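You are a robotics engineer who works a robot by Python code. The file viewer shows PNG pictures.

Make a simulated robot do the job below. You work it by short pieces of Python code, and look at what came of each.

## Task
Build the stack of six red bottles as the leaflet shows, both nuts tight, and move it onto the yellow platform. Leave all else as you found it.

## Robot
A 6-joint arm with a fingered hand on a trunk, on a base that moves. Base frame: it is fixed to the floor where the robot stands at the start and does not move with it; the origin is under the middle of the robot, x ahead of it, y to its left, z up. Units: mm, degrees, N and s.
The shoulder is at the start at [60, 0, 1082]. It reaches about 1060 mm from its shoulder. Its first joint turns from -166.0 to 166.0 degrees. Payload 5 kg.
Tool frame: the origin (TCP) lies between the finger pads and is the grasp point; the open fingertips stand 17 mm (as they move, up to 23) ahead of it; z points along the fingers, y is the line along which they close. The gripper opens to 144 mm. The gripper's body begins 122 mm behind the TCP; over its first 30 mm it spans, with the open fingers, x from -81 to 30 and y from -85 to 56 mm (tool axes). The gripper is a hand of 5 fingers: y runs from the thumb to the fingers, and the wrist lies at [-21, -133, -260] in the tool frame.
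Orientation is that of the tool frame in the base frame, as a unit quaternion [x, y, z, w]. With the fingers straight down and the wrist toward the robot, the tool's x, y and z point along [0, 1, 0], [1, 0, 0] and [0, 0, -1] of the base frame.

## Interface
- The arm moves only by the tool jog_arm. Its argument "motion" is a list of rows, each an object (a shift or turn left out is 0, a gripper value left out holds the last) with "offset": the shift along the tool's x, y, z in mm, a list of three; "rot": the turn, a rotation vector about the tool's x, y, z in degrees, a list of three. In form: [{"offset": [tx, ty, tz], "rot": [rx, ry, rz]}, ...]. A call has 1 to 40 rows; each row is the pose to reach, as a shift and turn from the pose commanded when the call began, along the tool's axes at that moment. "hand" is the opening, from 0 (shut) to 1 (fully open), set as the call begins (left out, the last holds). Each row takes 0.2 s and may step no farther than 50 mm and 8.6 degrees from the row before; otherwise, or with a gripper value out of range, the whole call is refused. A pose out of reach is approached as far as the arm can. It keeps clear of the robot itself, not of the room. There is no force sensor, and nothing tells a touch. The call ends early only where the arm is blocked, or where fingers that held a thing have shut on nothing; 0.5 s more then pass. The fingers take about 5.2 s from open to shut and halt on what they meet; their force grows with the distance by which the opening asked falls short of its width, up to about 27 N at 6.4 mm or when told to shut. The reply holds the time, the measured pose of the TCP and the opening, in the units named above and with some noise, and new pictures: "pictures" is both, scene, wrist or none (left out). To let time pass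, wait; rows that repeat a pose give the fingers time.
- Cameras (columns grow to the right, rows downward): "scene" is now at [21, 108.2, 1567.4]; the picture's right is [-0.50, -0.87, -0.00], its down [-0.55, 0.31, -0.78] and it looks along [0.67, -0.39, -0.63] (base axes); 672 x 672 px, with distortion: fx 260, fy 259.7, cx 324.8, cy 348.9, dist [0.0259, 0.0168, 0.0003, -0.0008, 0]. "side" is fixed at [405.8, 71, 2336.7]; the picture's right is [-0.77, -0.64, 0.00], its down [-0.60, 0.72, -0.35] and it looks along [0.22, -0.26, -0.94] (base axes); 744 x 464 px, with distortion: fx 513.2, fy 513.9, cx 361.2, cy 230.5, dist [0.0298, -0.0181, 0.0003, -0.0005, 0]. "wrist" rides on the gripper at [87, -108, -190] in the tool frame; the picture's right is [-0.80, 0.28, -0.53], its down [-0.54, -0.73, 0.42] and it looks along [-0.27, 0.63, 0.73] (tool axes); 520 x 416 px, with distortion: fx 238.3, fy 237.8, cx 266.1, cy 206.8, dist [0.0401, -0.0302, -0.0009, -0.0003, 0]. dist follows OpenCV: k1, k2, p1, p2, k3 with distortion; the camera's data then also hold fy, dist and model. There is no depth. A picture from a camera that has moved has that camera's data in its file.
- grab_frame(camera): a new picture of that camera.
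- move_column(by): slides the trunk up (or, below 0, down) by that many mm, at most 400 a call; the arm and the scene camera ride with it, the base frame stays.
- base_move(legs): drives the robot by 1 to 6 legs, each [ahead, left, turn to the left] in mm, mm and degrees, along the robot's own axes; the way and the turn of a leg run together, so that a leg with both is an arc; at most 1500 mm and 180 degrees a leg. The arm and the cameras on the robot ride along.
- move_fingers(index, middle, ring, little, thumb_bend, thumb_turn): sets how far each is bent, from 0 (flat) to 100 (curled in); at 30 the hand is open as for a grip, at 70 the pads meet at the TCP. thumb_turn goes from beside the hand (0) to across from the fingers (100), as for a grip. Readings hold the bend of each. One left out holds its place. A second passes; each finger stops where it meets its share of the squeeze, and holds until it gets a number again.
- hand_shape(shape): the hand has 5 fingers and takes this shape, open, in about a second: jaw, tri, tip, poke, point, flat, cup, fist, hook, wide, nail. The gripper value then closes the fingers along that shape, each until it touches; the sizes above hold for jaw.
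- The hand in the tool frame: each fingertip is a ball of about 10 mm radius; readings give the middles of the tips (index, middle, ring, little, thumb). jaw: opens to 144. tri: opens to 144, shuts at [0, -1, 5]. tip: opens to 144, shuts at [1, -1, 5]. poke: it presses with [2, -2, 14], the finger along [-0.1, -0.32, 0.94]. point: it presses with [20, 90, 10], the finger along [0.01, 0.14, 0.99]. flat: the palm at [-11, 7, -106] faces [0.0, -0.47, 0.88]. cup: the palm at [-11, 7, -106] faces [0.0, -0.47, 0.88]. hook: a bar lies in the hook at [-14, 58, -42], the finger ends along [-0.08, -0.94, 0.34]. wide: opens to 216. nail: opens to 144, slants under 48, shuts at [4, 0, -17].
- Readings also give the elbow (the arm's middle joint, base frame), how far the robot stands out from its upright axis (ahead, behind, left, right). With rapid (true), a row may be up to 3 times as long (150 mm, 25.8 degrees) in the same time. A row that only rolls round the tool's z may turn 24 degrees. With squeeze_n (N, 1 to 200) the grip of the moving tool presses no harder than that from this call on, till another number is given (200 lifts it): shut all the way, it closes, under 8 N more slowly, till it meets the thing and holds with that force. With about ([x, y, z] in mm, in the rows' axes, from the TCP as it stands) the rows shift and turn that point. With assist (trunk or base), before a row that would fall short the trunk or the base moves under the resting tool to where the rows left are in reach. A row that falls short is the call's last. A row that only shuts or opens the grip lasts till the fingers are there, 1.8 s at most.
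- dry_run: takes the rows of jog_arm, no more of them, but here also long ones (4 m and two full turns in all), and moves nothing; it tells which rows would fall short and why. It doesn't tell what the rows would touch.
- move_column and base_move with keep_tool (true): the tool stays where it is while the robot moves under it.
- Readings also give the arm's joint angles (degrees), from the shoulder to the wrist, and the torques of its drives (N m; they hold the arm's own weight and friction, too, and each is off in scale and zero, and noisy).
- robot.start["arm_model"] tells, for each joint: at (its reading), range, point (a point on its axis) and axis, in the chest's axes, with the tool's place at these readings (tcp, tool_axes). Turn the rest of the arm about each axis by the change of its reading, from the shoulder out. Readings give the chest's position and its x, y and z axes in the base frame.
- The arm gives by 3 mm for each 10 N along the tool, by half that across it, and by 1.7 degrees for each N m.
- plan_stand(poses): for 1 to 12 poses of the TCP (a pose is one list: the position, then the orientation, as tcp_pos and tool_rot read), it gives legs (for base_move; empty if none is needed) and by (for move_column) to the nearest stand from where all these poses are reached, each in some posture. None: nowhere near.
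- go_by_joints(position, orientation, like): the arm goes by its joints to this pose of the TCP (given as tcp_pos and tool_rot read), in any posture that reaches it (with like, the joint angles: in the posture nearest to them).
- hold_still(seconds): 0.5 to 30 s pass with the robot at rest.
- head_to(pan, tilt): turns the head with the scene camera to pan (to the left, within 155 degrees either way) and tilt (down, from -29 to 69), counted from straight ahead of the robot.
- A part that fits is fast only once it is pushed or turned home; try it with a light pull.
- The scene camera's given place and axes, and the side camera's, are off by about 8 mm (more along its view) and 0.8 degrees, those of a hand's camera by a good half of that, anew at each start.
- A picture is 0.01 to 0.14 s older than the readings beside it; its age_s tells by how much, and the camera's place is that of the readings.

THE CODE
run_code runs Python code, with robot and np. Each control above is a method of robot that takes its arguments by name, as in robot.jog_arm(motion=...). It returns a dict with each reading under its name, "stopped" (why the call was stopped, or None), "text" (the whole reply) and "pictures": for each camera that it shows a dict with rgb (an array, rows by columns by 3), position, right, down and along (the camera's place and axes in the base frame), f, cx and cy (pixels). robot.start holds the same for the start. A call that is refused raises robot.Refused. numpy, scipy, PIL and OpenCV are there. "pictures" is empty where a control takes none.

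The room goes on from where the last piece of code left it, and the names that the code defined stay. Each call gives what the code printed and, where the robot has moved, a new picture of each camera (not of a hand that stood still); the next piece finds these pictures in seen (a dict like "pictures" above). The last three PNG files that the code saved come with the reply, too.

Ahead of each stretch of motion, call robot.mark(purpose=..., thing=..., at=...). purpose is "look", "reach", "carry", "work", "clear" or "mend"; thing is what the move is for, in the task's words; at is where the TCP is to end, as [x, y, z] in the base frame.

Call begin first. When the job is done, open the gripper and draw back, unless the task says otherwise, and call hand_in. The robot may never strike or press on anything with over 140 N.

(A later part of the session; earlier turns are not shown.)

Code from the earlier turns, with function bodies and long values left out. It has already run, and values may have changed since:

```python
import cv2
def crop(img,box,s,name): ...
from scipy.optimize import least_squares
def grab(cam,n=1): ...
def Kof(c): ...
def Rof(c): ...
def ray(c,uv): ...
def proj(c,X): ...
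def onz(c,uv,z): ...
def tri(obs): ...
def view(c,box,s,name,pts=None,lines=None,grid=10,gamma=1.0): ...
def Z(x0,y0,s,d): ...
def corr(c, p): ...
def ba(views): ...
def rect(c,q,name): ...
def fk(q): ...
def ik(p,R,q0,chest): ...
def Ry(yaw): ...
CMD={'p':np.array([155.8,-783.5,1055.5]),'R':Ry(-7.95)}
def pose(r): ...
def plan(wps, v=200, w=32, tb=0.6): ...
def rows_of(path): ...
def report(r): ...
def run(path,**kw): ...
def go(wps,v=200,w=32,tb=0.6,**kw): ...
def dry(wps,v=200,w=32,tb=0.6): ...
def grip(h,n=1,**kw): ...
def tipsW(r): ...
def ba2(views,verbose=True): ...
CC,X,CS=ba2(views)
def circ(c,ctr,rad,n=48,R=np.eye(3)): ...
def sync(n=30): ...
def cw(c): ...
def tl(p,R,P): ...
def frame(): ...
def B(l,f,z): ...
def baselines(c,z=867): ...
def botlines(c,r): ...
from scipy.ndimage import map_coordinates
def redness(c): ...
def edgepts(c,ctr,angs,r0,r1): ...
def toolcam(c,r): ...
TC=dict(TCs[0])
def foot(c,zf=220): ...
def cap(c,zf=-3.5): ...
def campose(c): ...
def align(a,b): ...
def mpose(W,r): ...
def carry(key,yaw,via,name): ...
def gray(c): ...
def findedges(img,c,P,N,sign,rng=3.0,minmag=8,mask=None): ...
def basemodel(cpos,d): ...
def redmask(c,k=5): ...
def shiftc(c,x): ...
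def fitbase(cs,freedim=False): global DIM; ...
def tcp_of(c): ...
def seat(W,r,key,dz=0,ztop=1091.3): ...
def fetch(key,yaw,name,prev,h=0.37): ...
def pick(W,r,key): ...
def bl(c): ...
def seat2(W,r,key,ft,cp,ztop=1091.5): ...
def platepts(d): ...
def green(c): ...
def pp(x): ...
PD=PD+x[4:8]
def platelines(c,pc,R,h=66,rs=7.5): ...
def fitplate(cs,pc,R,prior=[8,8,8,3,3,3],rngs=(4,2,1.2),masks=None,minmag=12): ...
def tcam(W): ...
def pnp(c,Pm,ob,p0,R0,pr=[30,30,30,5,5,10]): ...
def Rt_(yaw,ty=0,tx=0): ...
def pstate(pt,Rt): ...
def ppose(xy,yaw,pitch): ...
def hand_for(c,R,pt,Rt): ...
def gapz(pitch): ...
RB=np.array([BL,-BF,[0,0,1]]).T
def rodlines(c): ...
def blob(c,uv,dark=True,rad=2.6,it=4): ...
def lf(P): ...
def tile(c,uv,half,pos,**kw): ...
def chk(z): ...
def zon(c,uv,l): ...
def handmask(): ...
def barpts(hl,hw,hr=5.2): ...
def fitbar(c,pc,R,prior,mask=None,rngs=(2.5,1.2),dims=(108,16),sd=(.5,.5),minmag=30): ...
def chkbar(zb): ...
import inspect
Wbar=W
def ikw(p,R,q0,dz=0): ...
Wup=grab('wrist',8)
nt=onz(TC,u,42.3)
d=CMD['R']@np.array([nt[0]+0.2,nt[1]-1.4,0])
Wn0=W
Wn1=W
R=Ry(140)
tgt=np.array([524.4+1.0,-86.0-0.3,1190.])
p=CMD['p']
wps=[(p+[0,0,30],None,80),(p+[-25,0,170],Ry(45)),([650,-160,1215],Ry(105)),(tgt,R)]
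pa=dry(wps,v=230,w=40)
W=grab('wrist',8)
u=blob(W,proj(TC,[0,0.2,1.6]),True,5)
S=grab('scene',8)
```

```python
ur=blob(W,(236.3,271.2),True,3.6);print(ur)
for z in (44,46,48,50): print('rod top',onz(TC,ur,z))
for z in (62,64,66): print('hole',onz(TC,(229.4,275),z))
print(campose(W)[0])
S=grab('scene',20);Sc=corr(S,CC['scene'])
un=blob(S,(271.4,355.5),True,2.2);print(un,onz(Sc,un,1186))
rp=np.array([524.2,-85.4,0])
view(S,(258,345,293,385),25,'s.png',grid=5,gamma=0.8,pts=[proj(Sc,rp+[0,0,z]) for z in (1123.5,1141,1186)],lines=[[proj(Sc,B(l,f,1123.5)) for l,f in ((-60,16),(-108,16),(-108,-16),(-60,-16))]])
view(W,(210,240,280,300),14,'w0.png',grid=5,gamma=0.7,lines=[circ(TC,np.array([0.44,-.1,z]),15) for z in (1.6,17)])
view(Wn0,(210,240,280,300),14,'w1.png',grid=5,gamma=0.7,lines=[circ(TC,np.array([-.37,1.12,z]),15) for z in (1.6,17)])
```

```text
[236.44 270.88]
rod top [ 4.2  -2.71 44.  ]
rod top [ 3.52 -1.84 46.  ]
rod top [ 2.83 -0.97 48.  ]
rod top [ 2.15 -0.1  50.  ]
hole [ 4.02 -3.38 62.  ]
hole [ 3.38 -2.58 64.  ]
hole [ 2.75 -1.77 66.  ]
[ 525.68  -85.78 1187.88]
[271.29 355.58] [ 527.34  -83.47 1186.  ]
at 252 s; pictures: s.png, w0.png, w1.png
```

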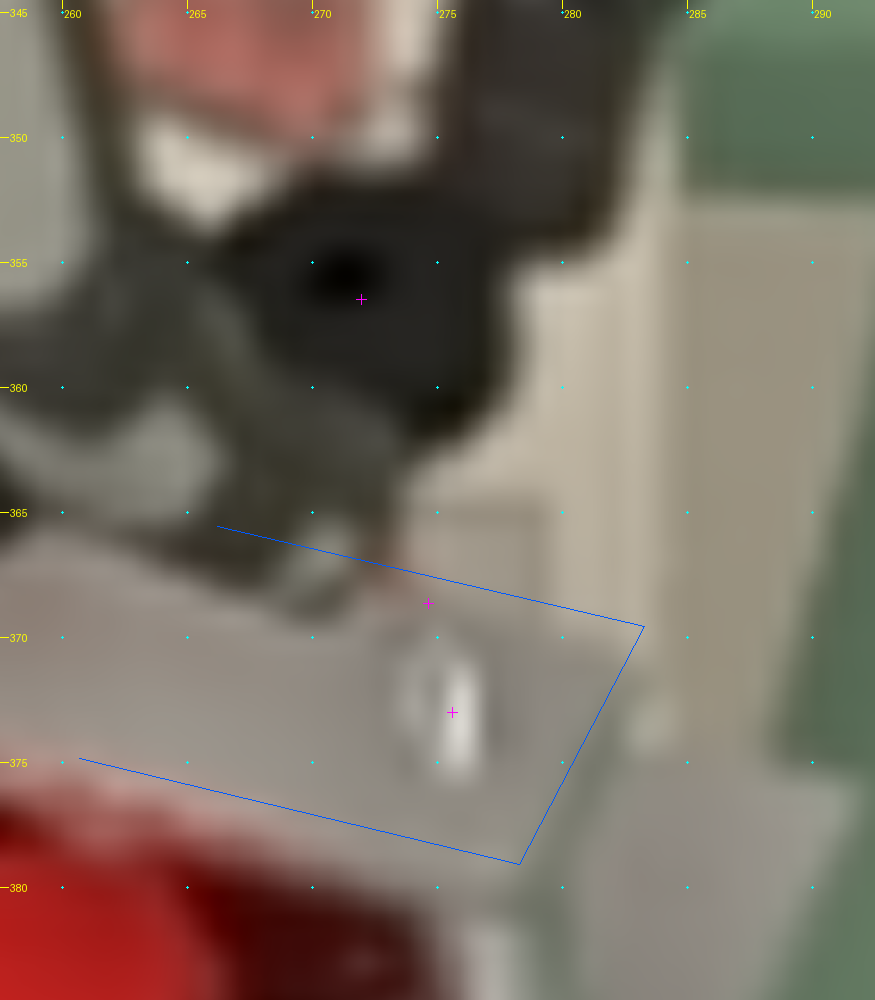

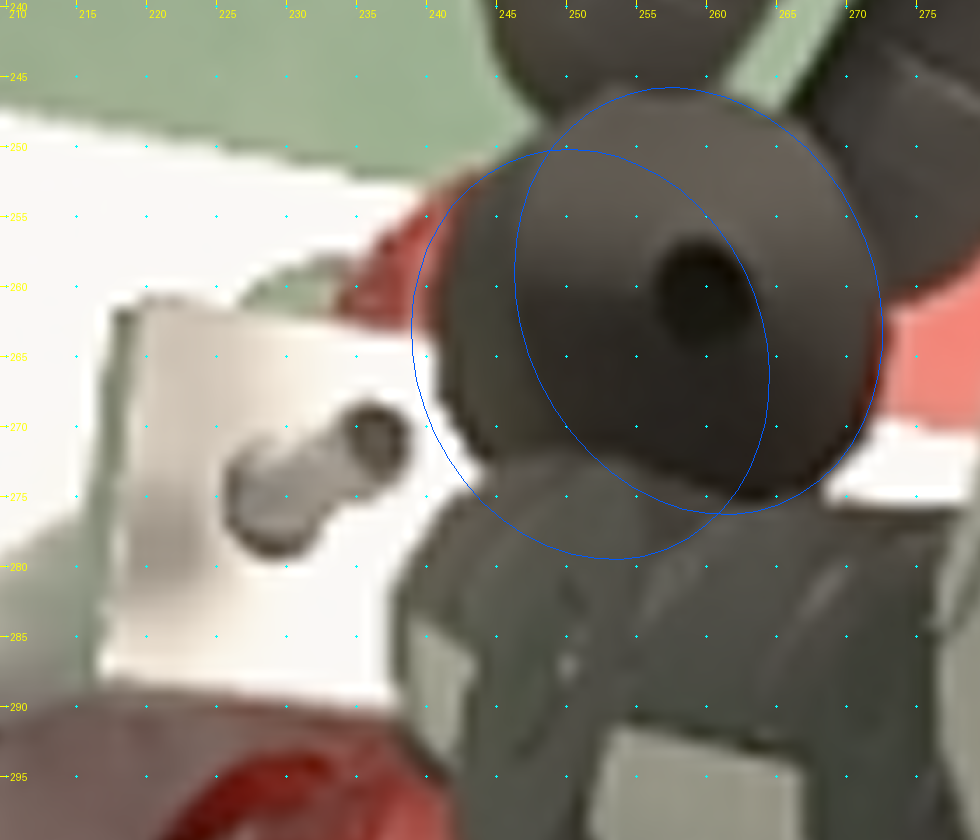

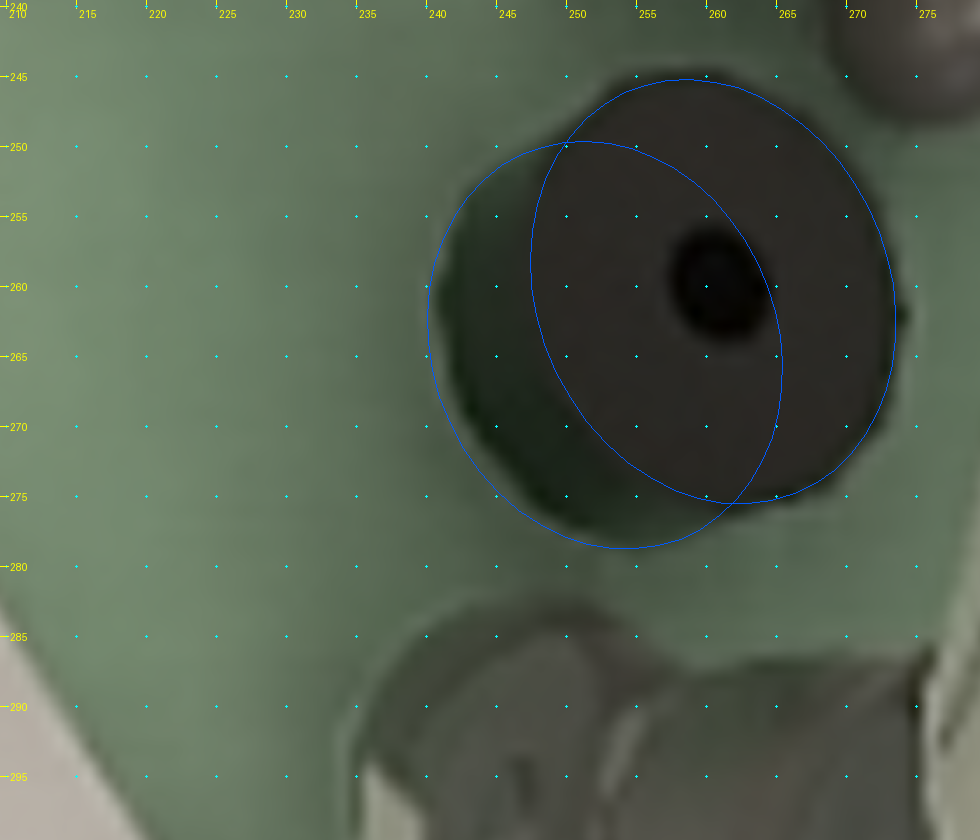

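```python
def holeedge(W,u):
    g=gray(W);P=[]
    for a in np.radians(np.arange(0,360,10)):
        d=np.array([np.cos(a),np.sin(a)]);s=np.arange(1.5,6.5,.05)
        v=map_coordinates(g,[u[1]+s*d[1],u[0]+s*d[0]],order=3);lo=v[:15].mean();hi=v[-20:].mean()
        P.append(u+d*s[np.argmax(v>(lo+hi)/2)])
    return np.array(P)
def holefit(W,z=3,r0=None):
    u=blob(W,proj(TC,[0,0.2,1.6]),True,5);P=holeedge(W,u);o=TC['position'];Ds=np.array([onz(TC,p,z)-o for p in P])
    def f(x):
        n=np.array([x[2],x[3],1]);n/=np.linalg.norm(n);c=np.array([x[0],x[1],z]);Q=o+Ds*(((c-o)@n)/(Ds@n))[:,None]
        return np.r_[np.linalg.norm(Q-c,axis=1)-x[4],0 if r0 is None else 3*(x[4]-r0)]
    s=least_squares(f,[0,0,0,0,4]);x=s.x;print('hole',np.round(x[:2],2),'tilt',np.round(np.degrees(np.arctan(x[2:4])),1),'r',round(x[4],2),'rms',round(s.fun.std(),3));return x
Wn2=grab('wrist',20)
for w in (Wn0,Wn1,Wn2): x=holefit(w)
view(Wn2,(230,235,290,295),16,'w0.png',grid=0,gamma=0.55)
view(Wn1,(230,235,290,295),16,'w1.png',grid=0,gamma=0.45)
```

```text
hole [-1.    2.04] tilt [ 0. -1.] r 4.31 rms 0.046
hole [-0.68  1.06] tilt [-0.3 -1.3] r 4.31 rms 0.074
hole [-0.06  0.86] tilt [-13.6   7.6] r 3.79 rms 0.194
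at 252 s; pictures: w0.png, w1.png
```

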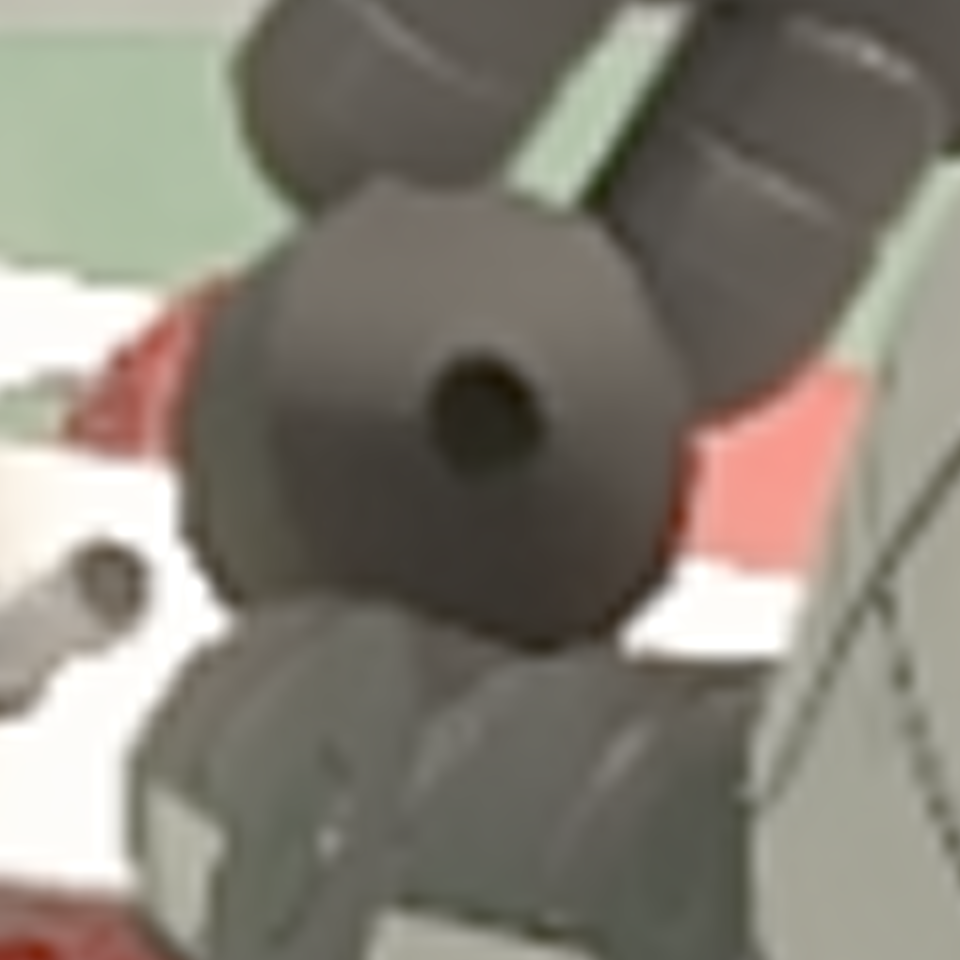

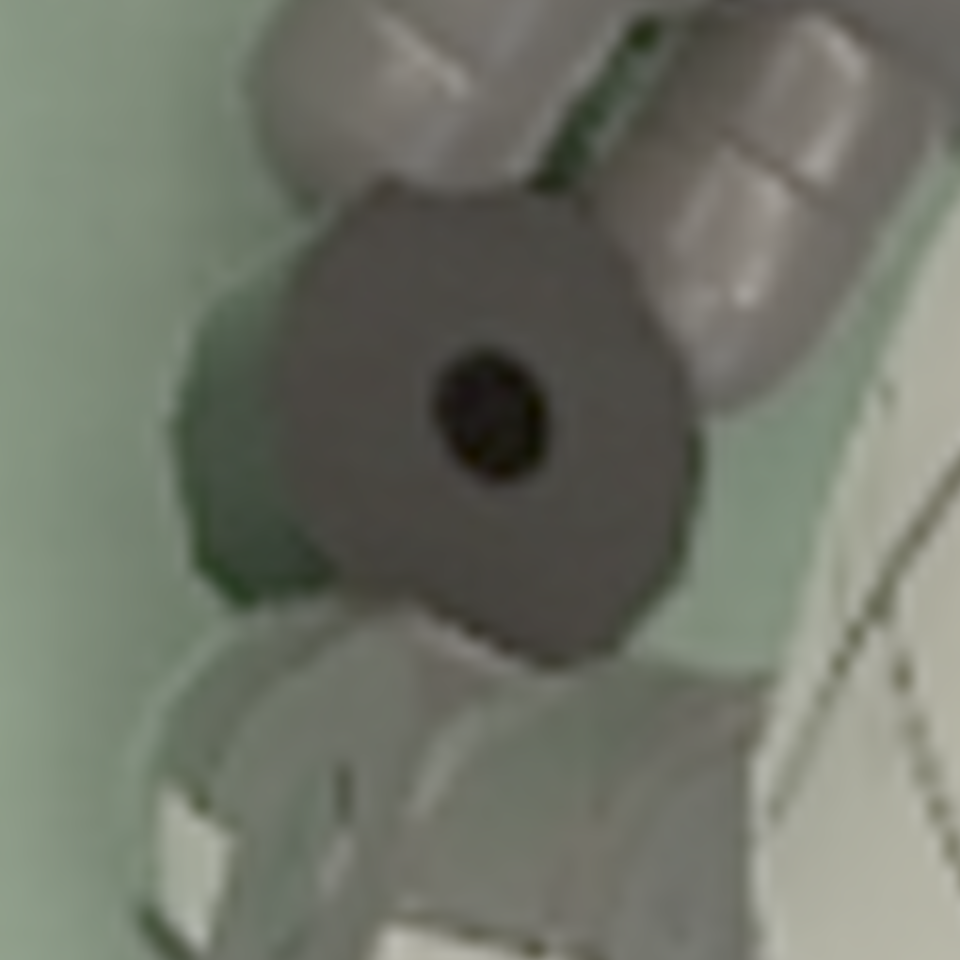

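```python
print(PD)
c=cw(Wn2)
pc,Rp=fitplate([c],B(0,0,1046),RB,prior=[8,8,8,.3,.3,1]);print(pc,lf(pc))
c2=cw(Wup);pc2,Rp2=fitplate([c2],B(0,0,1046),RB,prior=[8,8,8,.3,.3,1]);print(pc2,lf(pc2))
c3=cw(Wbar);pc3,Rp3=fitplate([c3],B(0,0,1046),RB,prior=[8,8,8,.3,.3,1]);print(pc3,lf(pc3))
pc4,Rp4=fitplate([c,c2,c3],B(0,0,1046),RB,prior=[8,8,8,1,1,1]);print(pc4,lf(pc4))
for P,RR in ((pc,Rp),(pc4,Rp4)):
    a=P+RR@[-94,0,0]
    zs=np.arange(1130,1146,2.);print([(z,np.round(onz(c,ur,z)-a,1)[:2].tolist()) for z in zs])
view(Wn2,(150,230,330,350),6,'w0.png',grid=0,lines=platelines(c,pc,Rp))
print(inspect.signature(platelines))
```

```text
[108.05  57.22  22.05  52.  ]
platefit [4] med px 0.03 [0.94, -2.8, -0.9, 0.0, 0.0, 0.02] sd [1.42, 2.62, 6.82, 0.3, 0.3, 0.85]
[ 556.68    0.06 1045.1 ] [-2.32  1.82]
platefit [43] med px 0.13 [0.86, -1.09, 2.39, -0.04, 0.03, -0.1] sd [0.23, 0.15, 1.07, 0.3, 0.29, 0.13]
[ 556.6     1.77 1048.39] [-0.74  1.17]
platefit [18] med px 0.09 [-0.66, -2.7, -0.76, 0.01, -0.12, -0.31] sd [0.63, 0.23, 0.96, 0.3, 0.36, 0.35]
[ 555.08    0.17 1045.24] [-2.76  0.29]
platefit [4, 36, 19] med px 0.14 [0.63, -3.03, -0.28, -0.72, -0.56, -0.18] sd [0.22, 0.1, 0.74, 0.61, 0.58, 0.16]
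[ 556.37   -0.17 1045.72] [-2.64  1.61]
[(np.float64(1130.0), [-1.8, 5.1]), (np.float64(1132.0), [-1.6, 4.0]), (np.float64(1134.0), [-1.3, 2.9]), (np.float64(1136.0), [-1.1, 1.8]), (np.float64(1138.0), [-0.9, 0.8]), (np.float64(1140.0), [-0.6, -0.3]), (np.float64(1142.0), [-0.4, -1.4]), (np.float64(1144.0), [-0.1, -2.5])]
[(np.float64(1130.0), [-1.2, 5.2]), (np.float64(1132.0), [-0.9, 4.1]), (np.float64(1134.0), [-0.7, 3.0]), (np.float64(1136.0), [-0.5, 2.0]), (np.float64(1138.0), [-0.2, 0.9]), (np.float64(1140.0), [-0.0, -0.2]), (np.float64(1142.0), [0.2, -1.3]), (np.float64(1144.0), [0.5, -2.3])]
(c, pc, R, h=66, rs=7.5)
at 252 s; pictures: w0.png
```

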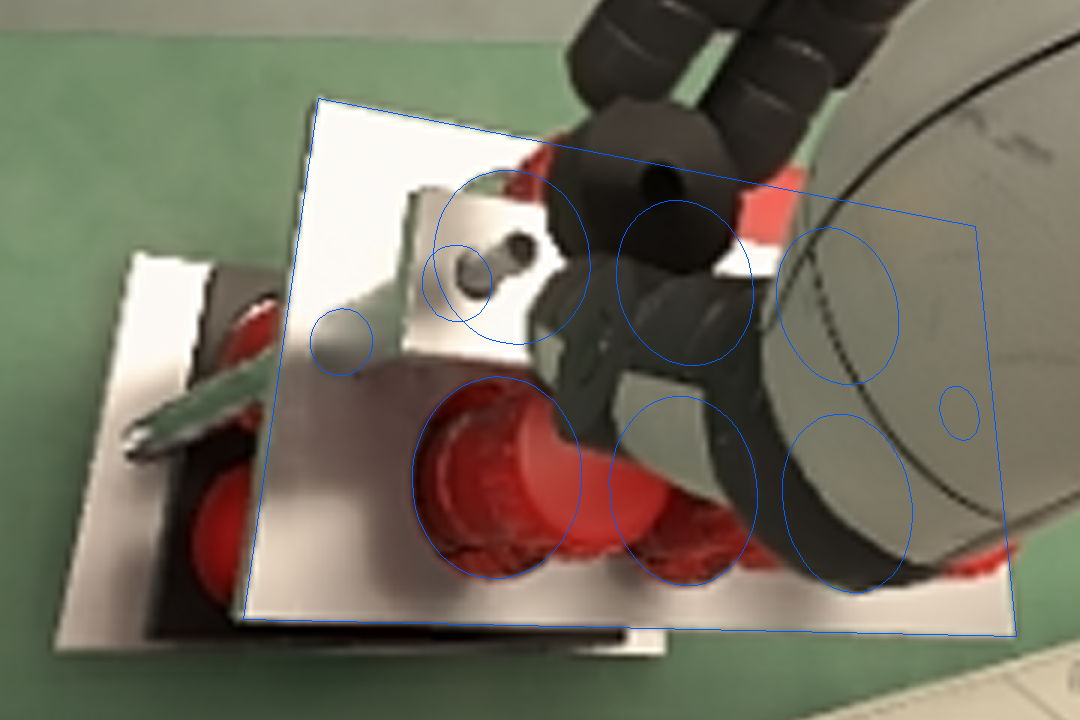

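```python
p=CMD['p']+[-1.0,-1.5,0];p[2]=1160.5
r=go([(p+[0,0,12],None),(p,None)],v=45,tb=0.4)
def nutlook(n=8):
    W=grab('wrist',n);u=blob(W,proj(TC,[0,0.2,1.6]),True,5);print('nut hole px',u,onz(TC,u,2.3),'campose',campose(W)[0])
    view(W,(215,225,295,305),12,'w0.png',grid=5,gamma=0.7);return W
Wn3=nutlook()
S=grab('scene',12);view(S,(258,350,293,390),22,'s.png',grid=5,gamma=0.8)
```

```text
t 253.2 stopped None tcp [ 523.7  -86.9 1158.8] err [-0.7  0.9 -1.7] roterr [-0.3, 0.37, 0.05] gap 21.3
  q [-27.8, 20.0, 0.0, 85.5, -7.4, 116.2, -161.9] tq [-0.05, -18.1, -0.23, -19.09, 1.97, 2.63, -0.12] chest [50.6, -338.5, 1172.4]
  tips [[12.3, 19.0, 5.8], [-11.9, 18.9, 5.8], [-35.3, -6.8, -92.9], [-52.2, -8.3, -100.4], [0.5, -24.5, 3.9]] bend [65.0, 65.0, 100.0, 100.0, 63.0, 100.0]
nut hole px [259.88 260.66] [0.06 0.28 2.3 ] campose [ 524.81  -86.08 1158.05]
at 253 s; pictures: scene, wrist, side, w0.png, s.png
```

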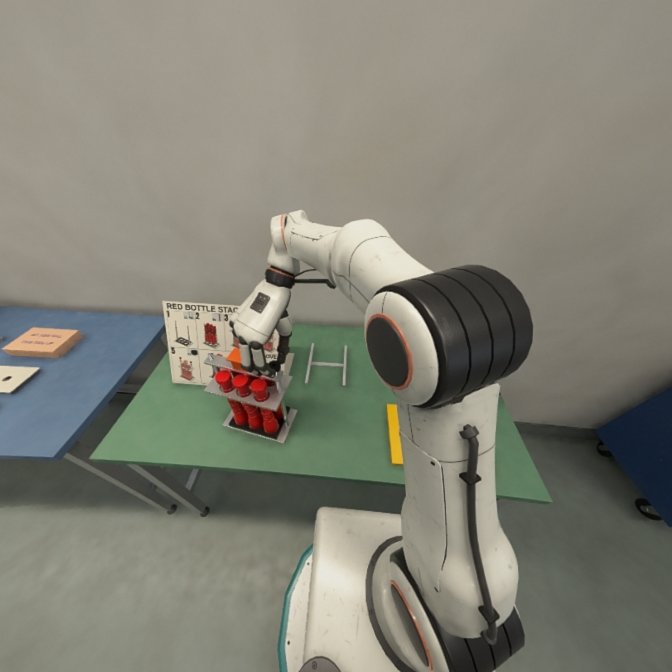

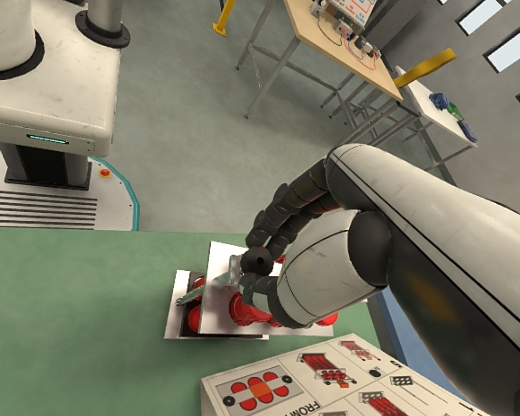

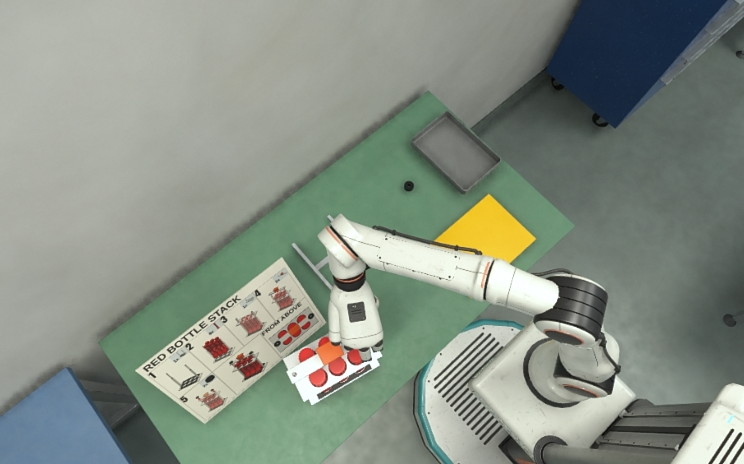

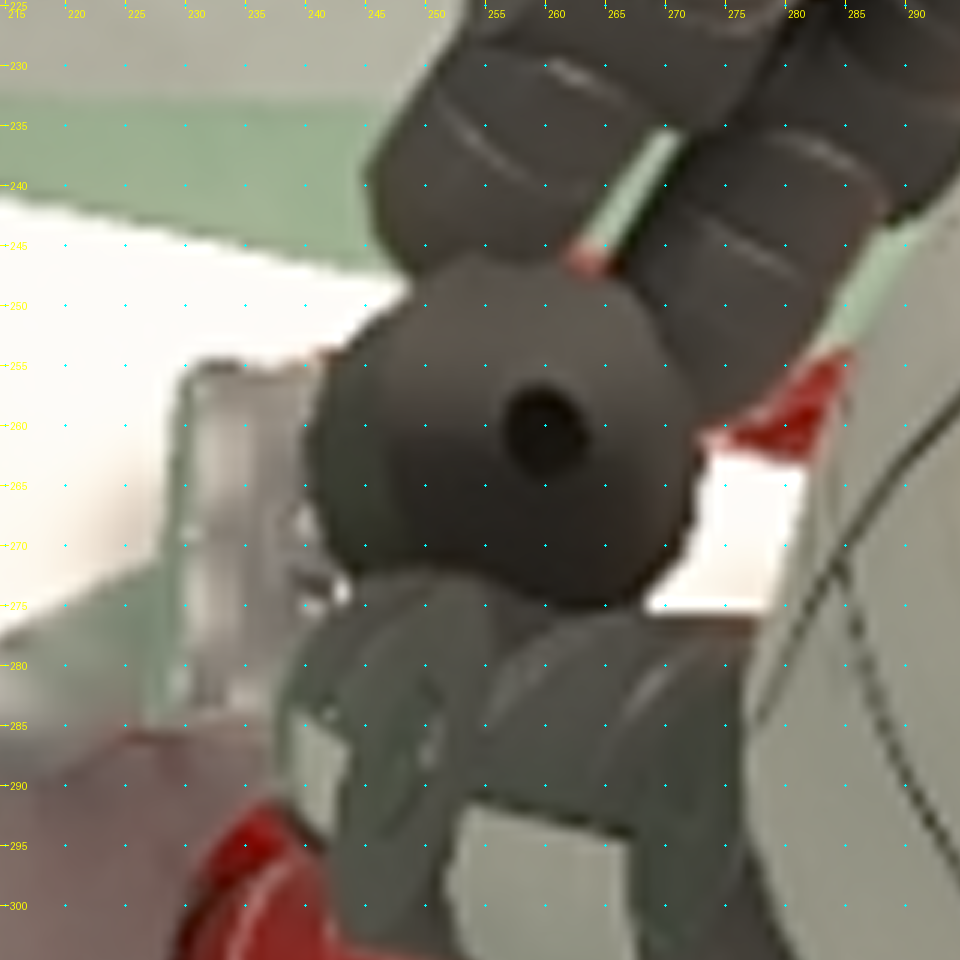

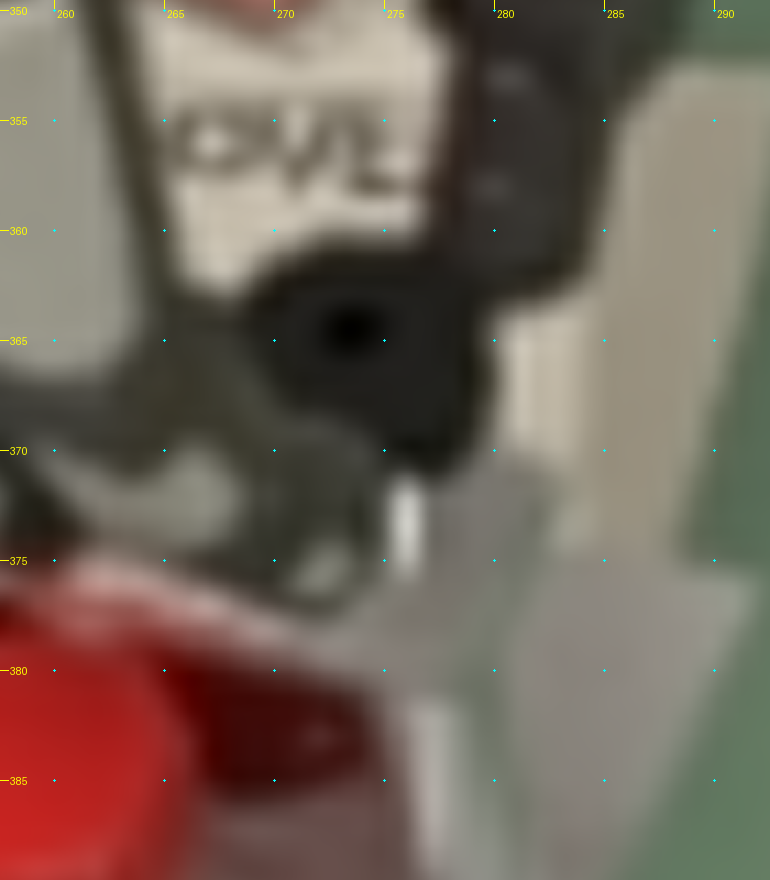

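```python
def planeshift(Wa,Wb,za,polys,x0):
    # motion of the scene in tool frame from Wa to Wb, from patches at known tool z in Wa
    ga=cv2.GaussianBlur(gray(Wa).astype(np.float32),(0,0),.8);gb=cv2.GaussianBlur(gray(Wb).astype(np.float32),(0,0),.8);PP=[]
    for z,(x_0,y_0,x_1,y_1) in zip(za,polys):
        uv=[(x,y) for x in range(x_0,x_1) for y in range(y_0,y_1)];P=np.array([onz(TC,u,z) for u in uv]);v=np.array([ga[y,x] for x,y in uv]);PP.append((P,(v-v.mean())/v.std()))
    def f(x):
        o=[]
        for P,v in PP:
            u=proj(TC,P+x);w=map_coordinates(gb,[u[:,1],u[:,0]],order=1);o.append((w-w.mean())/w.std()-v)
        return np.r_[np.concatenate(o),(x[2]-x0[2])*3]
    return least_squares(f,x0,diff_step=None,x_scale=1,jac=lambda x:np.array([(f(x+.1*e)-f(x-.1*e))/.2 for e in np.eye(3)]).T,loss='soft_l1',f_scale=.3).x
d=planeshift(Wn2,Wn3,[142.5,142.5],[(194,240,215,256),(184,326,200,336)],np.array([-1,0,-29.8]));print(d,'rod in tool',np.array([2.7,-.8,48.4])+d)
print(onz(TC,(219.2,260.8),66.4),onz(TC,(230.5,254.6),36.6),onz(TC,(216.6,287.8),66.4),onz(TC,(228.5,284.3),36.6))
un=blob(S,(273.5,364.4),True,2.2);print(un,proj(Sc,rp+[0,0,1156.2]))
```

```text
[ -1.98  -0.11 -29.84] rod in tool [ 0.72 -0.91 18.56]
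[21.1   7.14 66.4 ] [20.18  6.61 36.6 ] [ 10.34 -21.34  66.4 ] [  9.03 -22.44  36.6 ]
[273.5 364.5] [273.79 364.68]
at 253 s; pictures: none, as the robot has not moved
```

```python
p=CMD['p']+[0.15,-0.6,-5]
r=go([(p,None)],v=12,tb=0.2)
Wn4=nutlook()
d=planeshift(Wn2,Wn4,[142.5,142.5],[(194,240,215,256),(184,326,200,336)],np.array([-1,0,campose(Wn4)[0][2]-1187.9]));print(d,'rod in tool',np.array([2.7,-.8,48.4])+d)
```

```text
t 254.4 stopped None tcp [ 524.9  -87.7 1154.5] err [ 0.35  0.7  -1.  ] roterr [-0.15, 0.31, 0.16] gap 21.5
  q [-27.7, 20.2, 0.0, 85.8, -7.1, 115.6, -162.0] tq [-0.04, -18.29, -0.13, -19.29, 1.76, 2.35, -0.08] chest [50.6, -338.4, 1172.4]
  tips [[12.3, 19.0, 5.8], [-12.0, 20.0, 5.4], [-35.3, -6.8, -92.9], [-52.2, -8.3, -100.4], [0.5, -24.5, 3.9]] bend [65.0, 65.0, 100.0, 100.0, 63.0, 100.0]
nut hole px [259.87 260.45] [0.15 0.47 2.3 ] campose [ 525.33  -86.66 1153.73]
[ -1.68   0.75 -34.17] rod in tool [ 1.02 -0.05 14.23]
at 254 s; pictures: scene, wrist, side, w0.png
```

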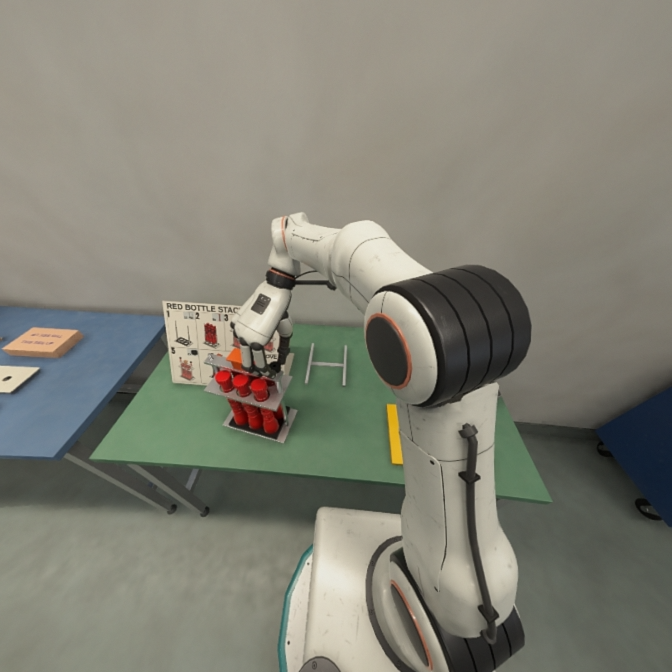

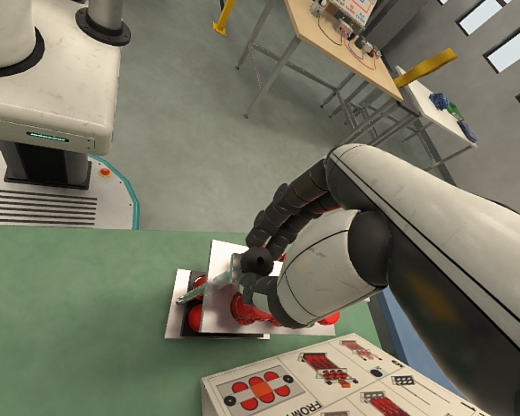

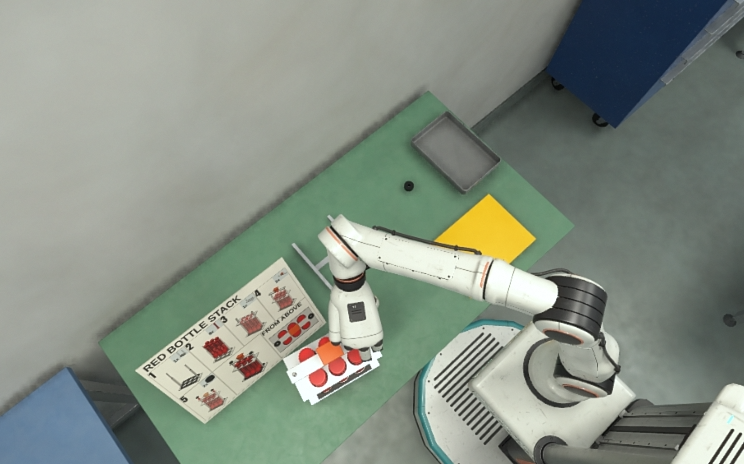

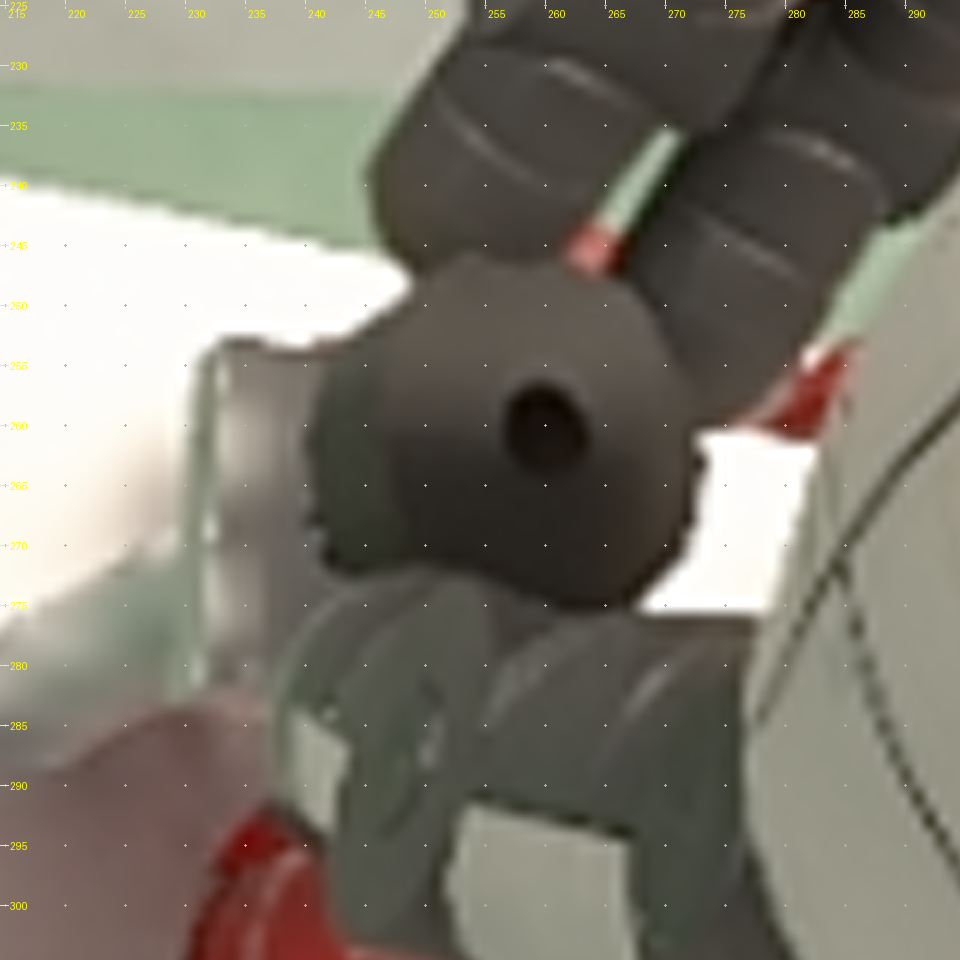

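```python
p=CMD['p']+[0,0,-4]
r=go([(p,None)],v=12,tb=0.2)
Wn5=nutlook()
d=planeshift(Wn2,Wn5,[142.5,142.5],[(194,240,215,256),(184,326,200,336)],np.array([-1,0,campose(Wn5)[0][2]-1187.9]));print(d,'rod in tool',np.array([2.7,-.8,48.4])+d)
```

```text
t 255.2 stopped None tcp [ 524.3  -86.8 1150.5] err [-0.25  1.6  -1.  ] roterr [-0.2, 0.16, 0.16] gap 21.5
  q [-27.7, 20.4, 0.0, 86.1, -6.8, 115.0, -161.9] tq [0.08, -17.84, -0.19, -19.08, 1.84, 2.33, -0.13] chest [50.6, -338.5, 1172.4]
  tips [[12.3, 19.0, 5.8], [-12.0, 20.0, 5.4], [-35.3, -6.8, -92.9], [-52.2, -8.3, -100.4], [0.5, -24.5, 3.9]] bend [65.0, 65.0, 100.0, 100.0, 63.0, 100.0]
nut hole px [259.64 260.43] [0.39 0.36 2.3 ] campose [ 525.37  -87.31 1149.76]
[ -1.33   0.62 -38.13] rod in tool [ 1.37 -0.18 10.27]
at 255 s; pictures: scene, wrist, side, w0.png
```

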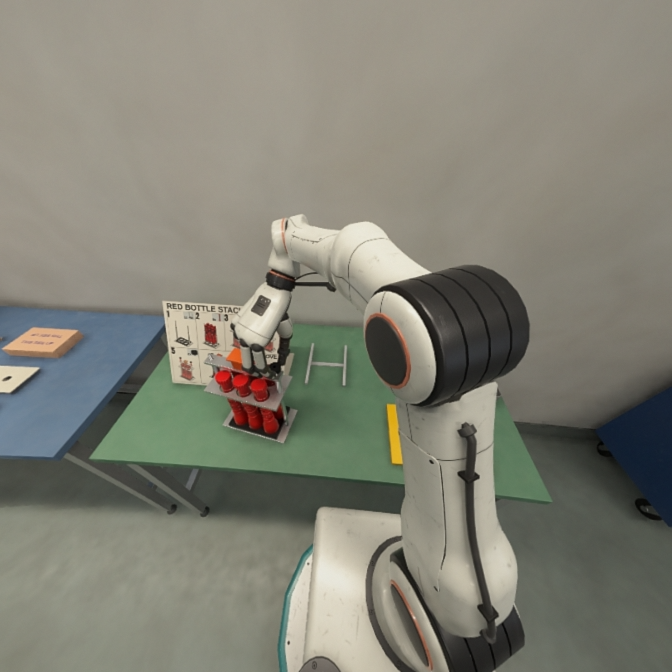

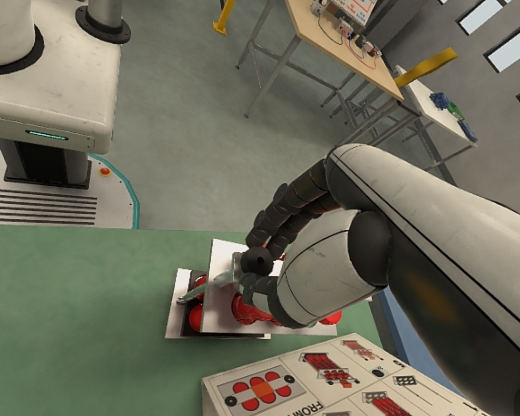

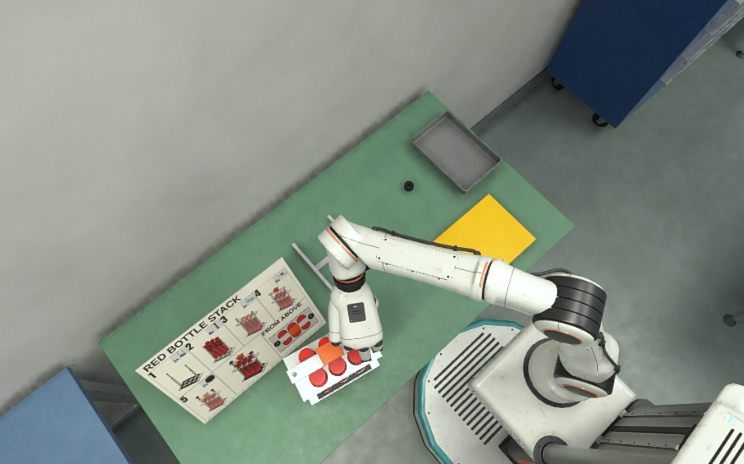

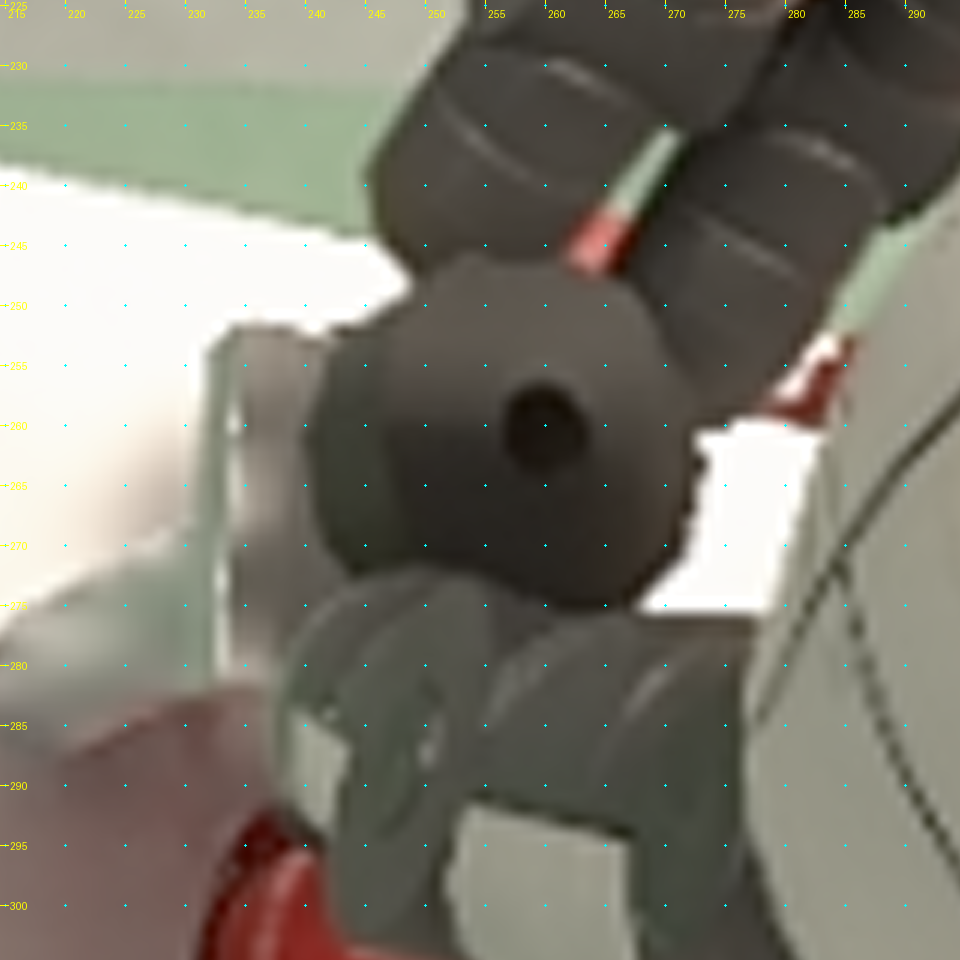

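```python
p=CMD['p']+[-0.1,-0.2,-4]
r=go([(p,None)],v=12,tb=0.2)
Wn6=nutlook()
d=planeshift(Wn2,Wn6,[142.5,142.5],[(194,240,215,256),(184,326,200,336)],np.array([-1,0,campose(Wn6)[0][2]-1187.9]));print(d,'rod in tool',np.array([2.7,-.8,48.4])+d)
```

```text
t 256.2 stopped None tcp [ 523.2  -87.4 1145.6] err [-1.25  1.2  -1.9 ] roterr [-0.15, 0.31, 0.16] gap 22.4
  q [-27.7, 20.4, 0.0, 86.7, -6.4, 114.2, -161.8] tq [-0.05, -18.04, -0.45, -18.94, 1.81, 2.33, -0.12] chest [50.6, -338.5, 1172.4]
  tips [[12.3, 19.0, 5.8], [-13.4, 18.5, 4.1], [-35.3, -6.8, -92.9], [-52.2, -8.3, -100.4], [0.5, -24.5, 3.9]] bend [65.0, 65.0, 100.0, 100.0, 62.0, 100.0]
nut hole px [261.56 261.21] [-1.83  0.73  2.3 ] campose [ 524.46  -87.53 1146.06]
[ -2.16   0.66 -41.88] rod in tool [ 0.54 -0.14  6.52]
at 256 s; pictures: scene, wrist, side, w0.png
```

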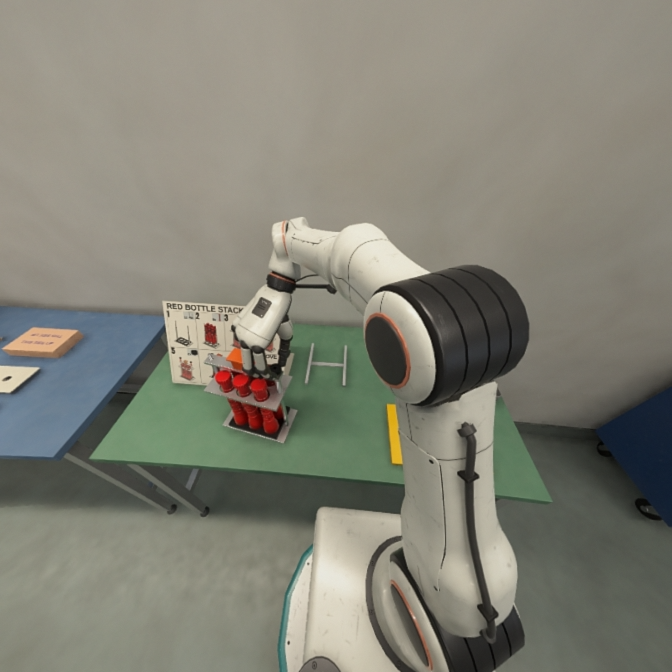

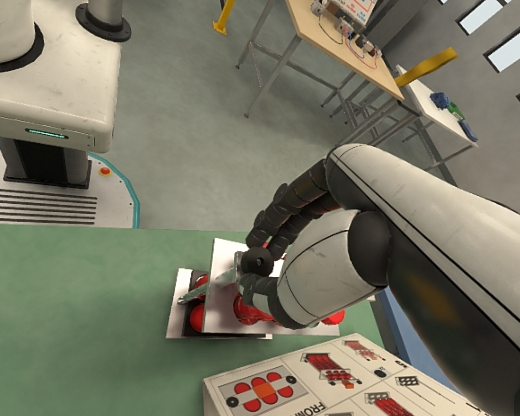

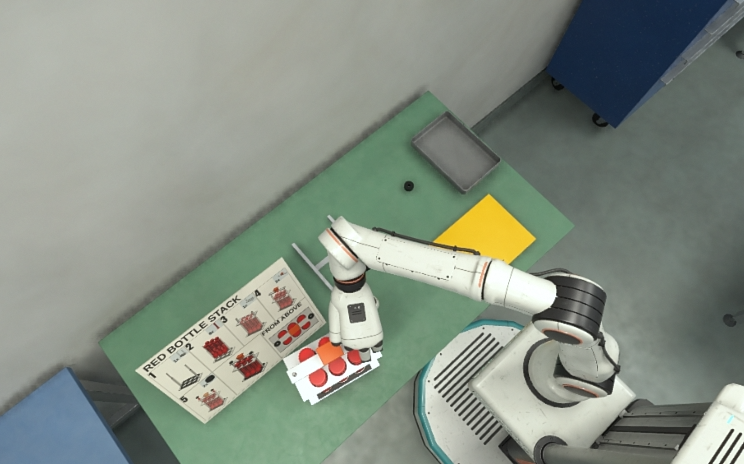

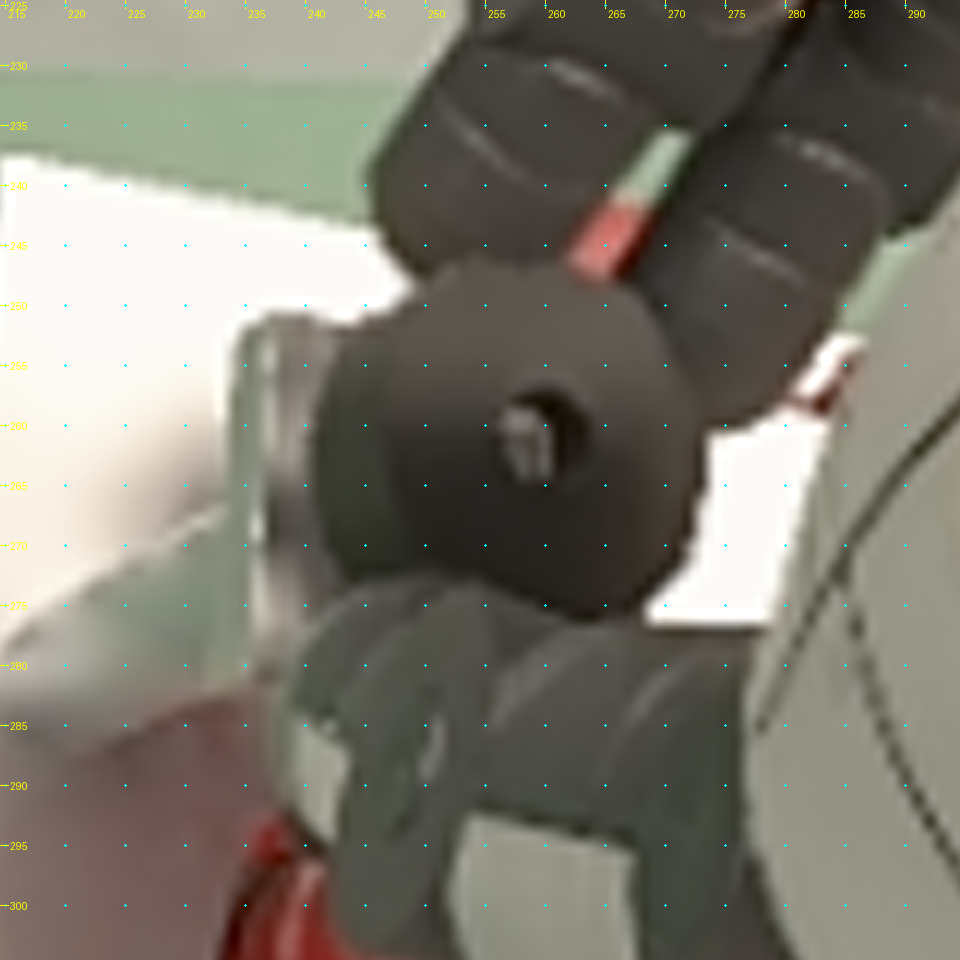

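```python
p=CMD['p']+[0,0,-3.5]
r=go([(p,None)],v=12,tb=0.2)
Wn7=nutlook()
d=planeshift(Wn2,Wn7,[142.5,142.5],[(194,240,215,256),(184,326,200,336)],np.array([-1,0,campose(Wn7)[0][2]-1187.9]));print(d,'rod in tool',np.array([2.7,-.8,48.4])+d)
```

```text
t 257.3 stopped None tcp [ 523.1  -87.8 1142.9] err [-1.35  0.8  -1.1 ] roterr [-0.15, 0.31, 0.16] gap 22.4
  q [-27.7, 20.5, 0.0, 87.1, -6.1, 113.7, -161.8] tq [0.78, -17.77, -0.16, -19.53, 1.21, 2.17, -0.09] chest [50.5, -338.2, 1172.4]
  tips [[12.3, 19.0, 5.8], [-13.4, 18.5, 4.1], [-35.3, -6.8, -92.9], [-52.2, -8.3, -100.4], [0.5, -24.5, 3.9]] bend [65.0, 65.0, 100.0, 100.0, 62.0, 100.0]
nut hole px [262.64 262.98] [-3.57 -0.31  2.3 ] campose [ 524.84  -87.98 1142.07]
[ -2.03  -0.08 -45.82] rod in tool [ 0.67 -0.88  2.58]
at 257 s; pictures: scene, wrist, side, w0.png
```

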